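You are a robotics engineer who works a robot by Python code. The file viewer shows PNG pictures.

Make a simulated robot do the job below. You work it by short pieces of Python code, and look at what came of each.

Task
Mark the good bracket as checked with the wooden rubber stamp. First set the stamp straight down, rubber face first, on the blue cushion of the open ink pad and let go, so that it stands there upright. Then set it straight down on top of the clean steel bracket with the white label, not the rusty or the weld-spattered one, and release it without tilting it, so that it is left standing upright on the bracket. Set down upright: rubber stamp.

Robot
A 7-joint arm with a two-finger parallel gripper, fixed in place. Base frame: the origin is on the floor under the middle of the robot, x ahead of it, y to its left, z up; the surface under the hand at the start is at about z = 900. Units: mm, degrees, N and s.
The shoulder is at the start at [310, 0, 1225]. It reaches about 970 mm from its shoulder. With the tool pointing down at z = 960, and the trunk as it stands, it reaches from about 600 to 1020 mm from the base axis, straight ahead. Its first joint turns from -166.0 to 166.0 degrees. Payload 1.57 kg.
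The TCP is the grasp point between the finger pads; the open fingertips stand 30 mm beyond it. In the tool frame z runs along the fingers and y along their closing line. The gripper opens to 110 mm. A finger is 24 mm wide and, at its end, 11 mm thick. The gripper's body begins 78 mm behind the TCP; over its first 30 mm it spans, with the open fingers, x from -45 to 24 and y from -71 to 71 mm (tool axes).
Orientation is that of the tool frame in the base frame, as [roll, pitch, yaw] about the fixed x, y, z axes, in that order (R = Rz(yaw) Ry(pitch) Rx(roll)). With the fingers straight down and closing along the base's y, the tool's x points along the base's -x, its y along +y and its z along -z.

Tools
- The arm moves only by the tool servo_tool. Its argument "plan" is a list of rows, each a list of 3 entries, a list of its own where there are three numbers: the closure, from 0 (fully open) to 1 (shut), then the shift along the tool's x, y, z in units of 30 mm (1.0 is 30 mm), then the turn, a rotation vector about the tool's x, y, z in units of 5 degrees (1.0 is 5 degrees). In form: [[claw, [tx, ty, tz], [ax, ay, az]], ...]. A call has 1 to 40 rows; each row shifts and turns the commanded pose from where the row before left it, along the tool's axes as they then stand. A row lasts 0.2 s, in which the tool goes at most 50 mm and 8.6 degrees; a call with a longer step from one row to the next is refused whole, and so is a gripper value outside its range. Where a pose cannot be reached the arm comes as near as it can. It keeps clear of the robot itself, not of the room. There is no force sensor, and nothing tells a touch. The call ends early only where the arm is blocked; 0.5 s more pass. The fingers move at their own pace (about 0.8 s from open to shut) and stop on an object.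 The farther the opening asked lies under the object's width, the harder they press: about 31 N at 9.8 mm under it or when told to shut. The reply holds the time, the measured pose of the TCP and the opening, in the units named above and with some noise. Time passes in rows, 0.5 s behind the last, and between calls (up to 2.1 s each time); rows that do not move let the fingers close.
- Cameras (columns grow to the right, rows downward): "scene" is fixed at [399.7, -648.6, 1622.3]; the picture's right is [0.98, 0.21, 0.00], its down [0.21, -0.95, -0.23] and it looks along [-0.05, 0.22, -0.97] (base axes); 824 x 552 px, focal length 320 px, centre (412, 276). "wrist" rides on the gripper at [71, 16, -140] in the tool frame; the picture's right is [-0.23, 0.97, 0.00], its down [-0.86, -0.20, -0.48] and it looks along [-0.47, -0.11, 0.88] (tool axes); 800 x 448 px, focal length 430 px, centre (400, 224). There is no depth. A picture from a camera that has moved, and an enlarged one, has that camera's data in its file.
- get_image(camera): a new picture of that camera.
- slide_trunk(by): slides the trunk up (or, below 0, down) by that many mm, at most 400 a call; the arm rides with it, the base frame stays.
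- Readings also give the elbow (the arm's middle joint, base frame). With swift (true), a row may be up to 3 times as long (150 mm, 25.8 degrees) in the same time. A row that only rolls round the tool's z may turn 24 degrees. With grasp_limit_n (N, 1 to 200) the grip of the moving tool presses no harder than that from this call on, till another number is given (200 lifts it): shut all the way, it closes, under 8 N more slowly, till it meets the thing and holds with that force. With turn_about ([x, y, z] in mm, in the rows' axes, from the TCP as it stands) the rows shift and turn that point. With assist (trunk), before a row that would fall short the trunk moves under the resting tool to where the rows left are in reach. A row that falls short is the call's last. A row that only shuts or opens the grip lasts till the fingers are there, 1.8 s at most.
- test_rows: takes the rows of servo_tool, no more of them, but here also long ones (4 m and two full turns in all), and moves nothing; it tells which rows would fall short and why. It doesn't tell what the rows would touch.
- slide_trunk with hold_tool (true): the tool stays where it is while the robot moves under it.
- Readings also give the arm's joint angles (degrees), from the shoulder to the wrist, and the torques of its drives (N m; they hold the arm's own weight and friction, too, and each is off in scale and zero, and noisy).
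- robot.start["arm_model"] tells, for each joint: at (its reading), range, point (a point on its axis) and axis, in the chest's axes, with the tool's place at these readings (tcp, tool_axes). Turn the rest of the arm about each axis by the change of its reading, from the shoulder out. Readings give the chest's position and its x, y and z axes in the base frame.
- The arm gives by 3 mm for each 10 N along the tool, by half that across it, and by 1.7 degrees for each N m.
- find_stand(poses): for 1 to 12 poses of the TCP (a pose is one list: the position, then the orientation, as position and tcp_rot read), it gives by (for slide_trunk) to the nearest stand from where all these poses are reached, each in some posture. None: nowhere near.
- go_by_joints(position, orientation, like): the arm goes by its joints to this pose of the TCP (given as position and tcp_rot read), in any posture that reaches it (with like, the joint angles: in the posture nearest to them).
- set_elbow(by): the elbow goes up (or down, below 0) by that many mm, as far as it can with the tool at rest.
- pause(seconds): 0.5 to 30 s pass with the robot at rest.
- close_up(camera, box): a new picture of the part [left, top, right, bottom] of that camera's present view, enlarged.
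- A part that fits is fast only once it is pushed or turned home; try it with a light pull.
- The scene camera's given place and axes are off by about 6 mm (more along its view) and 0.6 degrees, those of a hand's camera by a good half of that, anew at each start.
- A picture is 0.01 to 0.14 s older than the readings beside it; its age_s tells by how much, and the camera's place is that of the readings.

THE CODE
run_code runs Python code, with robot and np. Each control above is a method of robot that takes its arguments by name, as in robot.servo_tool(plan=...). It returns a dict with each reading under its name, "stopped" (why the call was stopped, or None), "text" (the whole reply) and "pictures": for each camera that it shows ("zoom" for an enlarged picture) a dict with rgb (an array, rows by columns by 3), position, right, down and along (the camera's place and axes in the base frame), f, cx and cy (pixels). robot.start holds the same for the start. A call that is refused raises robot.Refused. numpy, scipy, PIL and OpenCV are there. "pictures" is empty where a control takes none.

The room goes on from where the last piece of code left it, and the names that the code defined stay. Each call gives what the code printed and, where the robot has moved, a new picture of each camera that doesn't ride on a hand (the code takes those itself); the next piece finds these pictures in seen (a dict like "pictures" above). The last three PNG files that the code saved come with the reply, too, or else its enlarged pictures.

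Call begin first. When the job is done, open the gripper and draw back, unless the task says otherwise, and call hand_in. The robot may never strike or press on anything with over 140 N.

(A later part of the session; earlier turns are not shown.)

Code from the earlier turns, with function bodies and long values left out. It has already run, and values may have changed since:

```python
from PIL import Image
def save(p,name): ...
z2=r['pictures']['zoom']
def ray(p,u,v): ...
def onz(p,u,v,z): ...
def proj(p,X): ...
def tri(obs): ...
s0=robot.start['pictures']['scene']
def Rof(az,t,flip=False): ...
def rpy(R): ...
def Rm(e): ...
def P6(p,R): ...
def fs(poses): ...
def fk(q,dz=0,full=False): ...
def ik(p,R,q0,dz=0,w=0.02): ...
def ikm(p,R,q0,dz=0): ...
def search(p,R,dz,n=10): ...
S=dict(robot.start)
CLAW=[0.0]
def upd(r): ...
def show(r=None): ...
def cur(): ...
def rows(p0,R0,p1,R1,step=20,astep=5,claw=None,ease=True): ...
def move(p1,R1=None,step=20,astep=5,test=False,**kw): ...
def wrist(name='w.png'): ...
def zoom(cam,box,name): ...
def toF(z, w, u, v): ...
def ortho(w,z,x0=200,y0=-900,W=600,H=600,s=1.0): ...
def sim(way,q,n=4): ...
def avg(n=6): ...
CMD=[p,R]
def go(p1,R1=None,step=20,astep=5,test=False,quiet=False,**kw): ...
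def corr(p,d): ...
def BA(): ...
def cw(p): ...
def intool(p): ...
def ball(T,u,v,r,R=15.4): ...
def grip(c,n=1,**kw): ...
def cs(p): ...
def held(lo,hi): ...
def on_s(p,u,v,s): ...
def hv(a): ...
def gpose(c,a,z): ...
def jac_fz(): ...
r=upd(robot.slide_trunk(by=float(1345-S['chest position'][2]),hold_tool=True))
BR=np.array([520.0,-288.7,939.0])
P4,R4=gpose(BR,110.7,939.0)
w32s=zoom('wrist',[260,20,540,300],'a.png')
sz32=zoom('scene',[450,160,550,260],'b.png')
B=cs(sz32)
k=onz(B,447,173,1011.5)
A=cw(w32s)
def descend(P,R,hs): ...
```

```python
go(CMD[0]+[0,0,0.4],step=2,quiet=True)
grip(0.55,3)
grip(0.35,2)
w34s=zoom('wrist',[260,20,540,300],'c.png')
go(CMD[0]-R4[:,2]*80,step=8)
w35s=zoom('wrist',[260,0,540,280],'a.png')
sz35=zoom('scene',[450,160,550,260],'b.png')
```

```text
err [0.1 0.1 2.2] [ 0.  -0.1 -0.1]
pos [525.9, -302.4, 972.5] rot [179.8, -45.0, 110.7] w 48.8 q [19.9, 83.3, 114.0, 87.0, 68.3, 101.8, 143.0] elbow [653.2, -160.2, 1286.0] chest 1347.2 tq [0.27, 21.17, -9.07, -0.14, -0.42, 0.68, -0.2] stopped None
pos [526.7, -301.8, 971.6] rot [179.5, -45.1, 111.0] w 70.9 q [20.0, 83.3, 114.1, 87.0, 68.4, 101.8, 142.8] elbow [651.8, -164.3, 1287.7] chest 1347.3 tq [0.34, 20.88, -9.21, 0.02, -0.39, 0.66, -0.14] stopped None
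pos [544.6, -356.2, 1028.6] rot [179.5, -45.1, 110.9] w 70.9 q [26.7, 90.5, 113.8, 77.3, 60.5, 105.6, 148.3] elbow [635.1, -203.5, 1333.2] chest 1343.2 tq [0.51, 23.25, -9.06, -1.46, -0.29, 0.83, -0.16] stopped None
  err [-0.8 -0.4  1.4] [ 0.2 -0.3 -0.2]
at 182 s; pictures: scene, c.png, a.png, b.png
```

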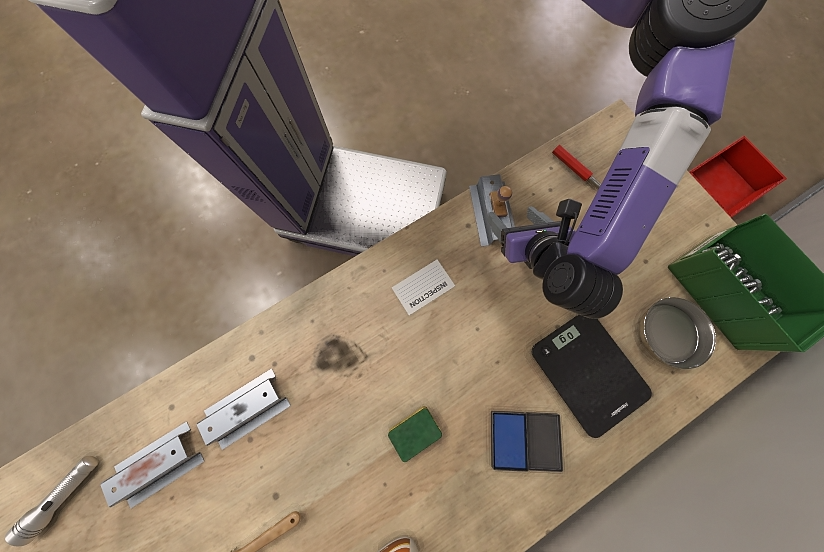

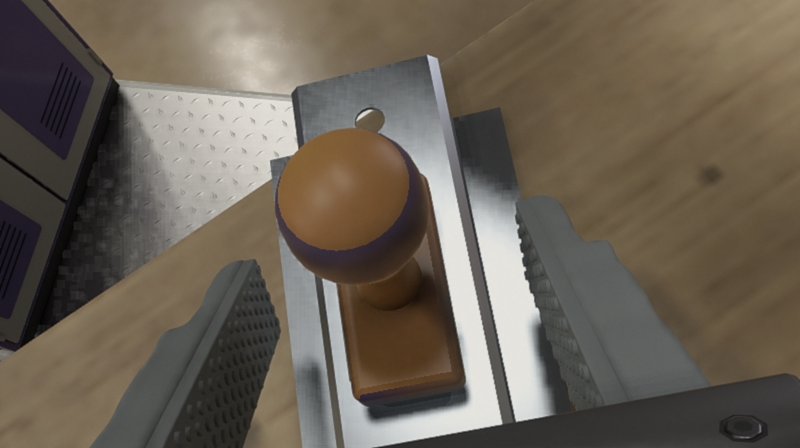

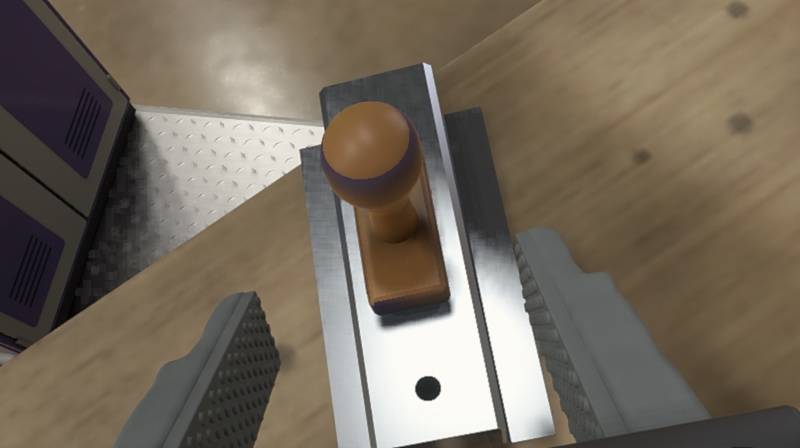

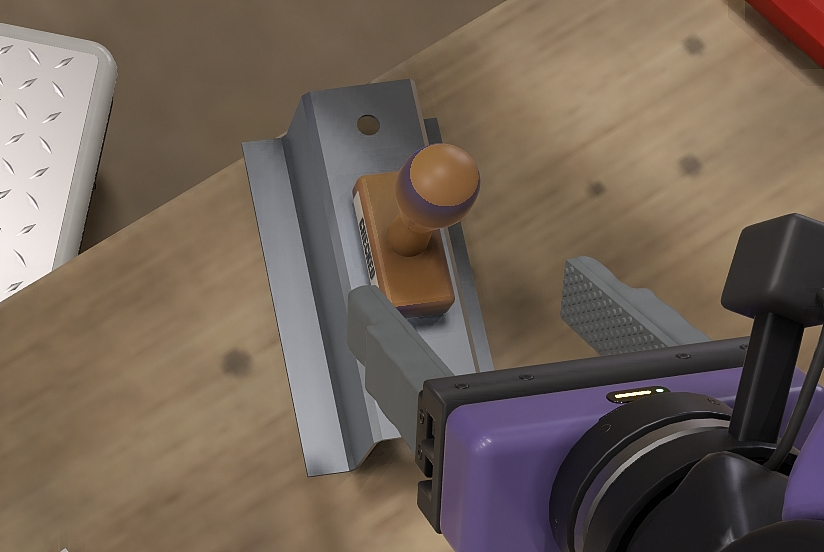

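```python
CLAW[0]=0.0
go([560,-400,1110],Rof(135,45),step=15)
go([660,-330,1120],Rof(180,45),step=15)
upd(robot.pause(seconds=3))
w36=wrist('x.png');w36s=zoom('wrist',[280,20,560,220],'a.png')
sz36=zoom('scene',[450,160,550,260],'b.png')
print('knob',onz(cs(sz36),439,186,1000),'foot',onz(cs(sz36),409,238,956))
s1=robot.get_image(camera='scene')['pictures']['scene']
Image.fromarray(((np.asarray(s0['rgb']).astype(float)+np.asarray(s1['rgb']))/2).astype(np.uint8)).resize((1236,828)).save('c.png')
```

```text
pos [559.1, -400.3, 1110.8] rot [179.3, -45.2, 135.4] w 109.7 q [24.8, 94.3, 107.4, 67.2, 47.5, 108.5, 133.8] elbow [639.0, -192.1, 1360.3] chest 1343.2 tq [1.02, 23.89, -9.11, -1.96, -0.58, 0.44, -0.36] stopped None
  err [-0.9 -0.3  0.8] [ 0.5 -0.2 -0.1]
pos [659.2, -330.5, 1121.5] rot [179.7, -45.0, -179.9] w 109.7 q [-0.9, 96.6, 107.5, 75.0, 36.7, 91.8, 113.5] elbow [691.6, -31.8, 1375.4] chest 1342.3 tq [0.23, 22.44, -9.76, -2.32, -0.66, 0.25, -0.16] stopped None
  err [-0.8 -0.5  1.5] [ 0.2  0.  -0.1]
knob [ 520.8 -288.9 1000. ] foot [ 521.  -289.3  956. ]
at 190 s; pictures: scene, a.png, b.png, c.png
```

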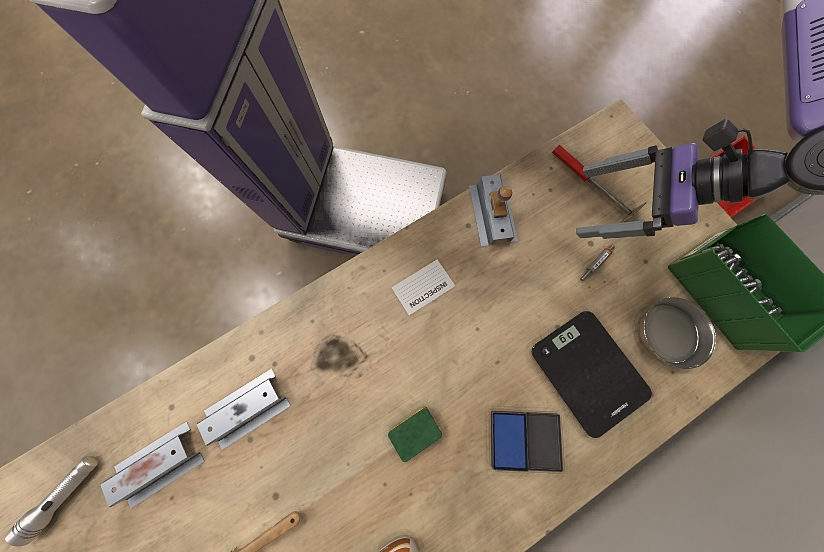

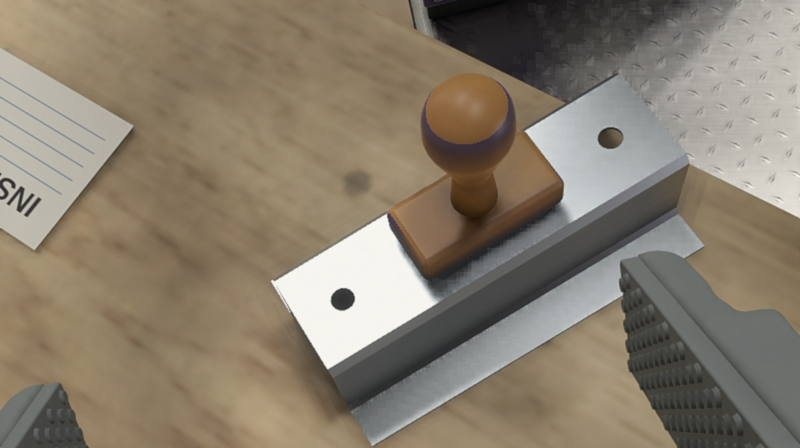

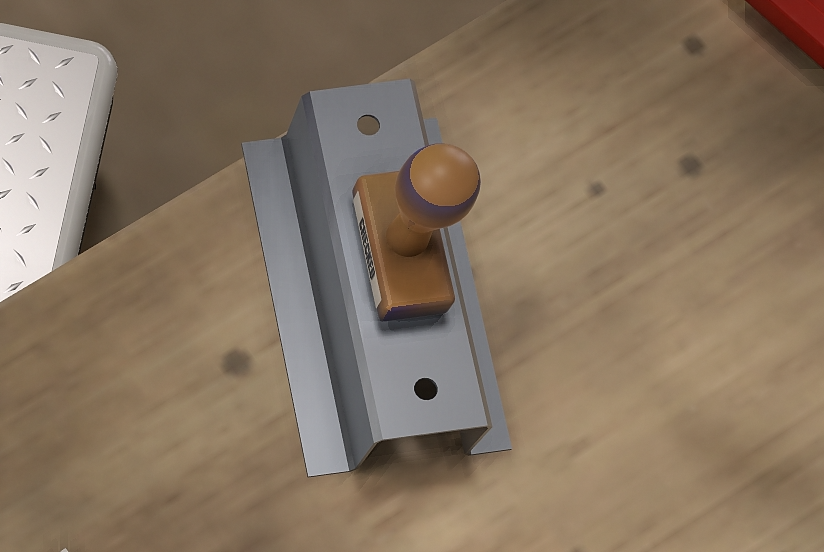

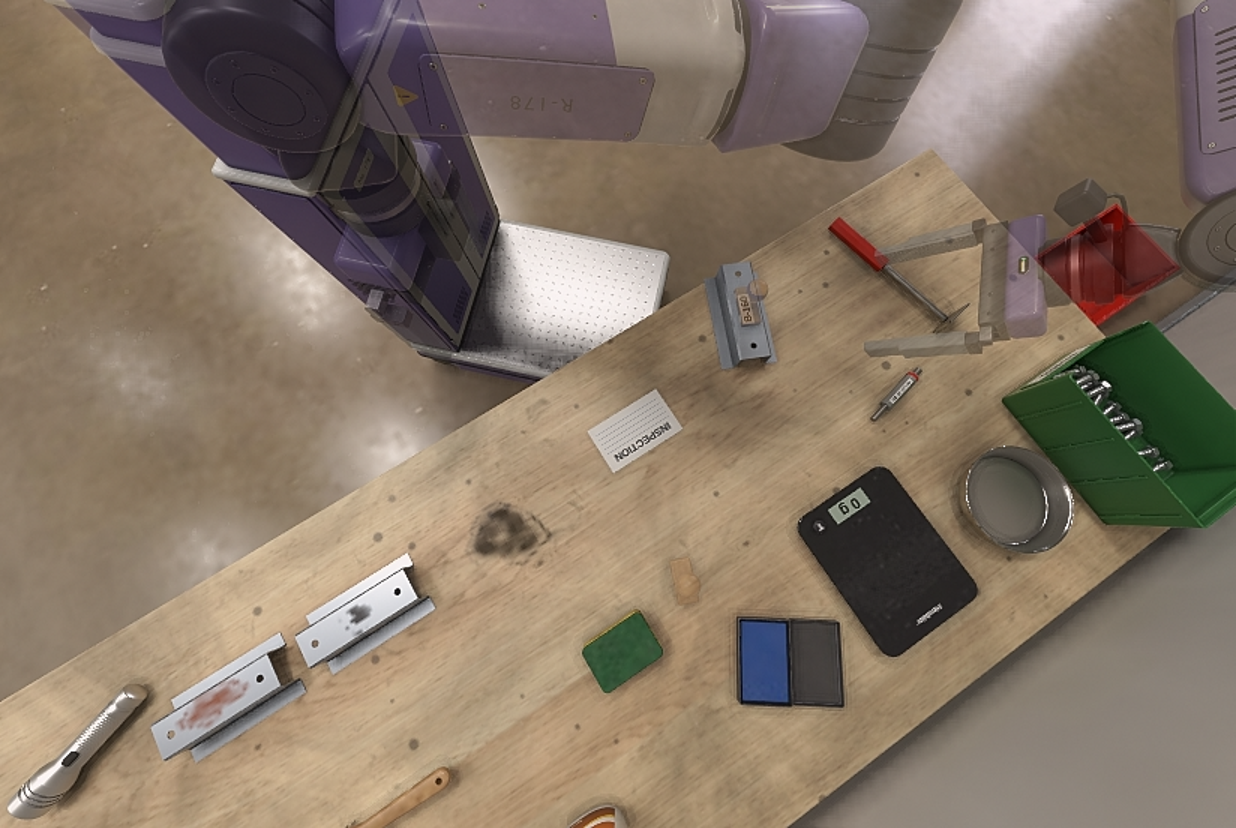

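Request:
hand_in()

```text
Handed in.
```

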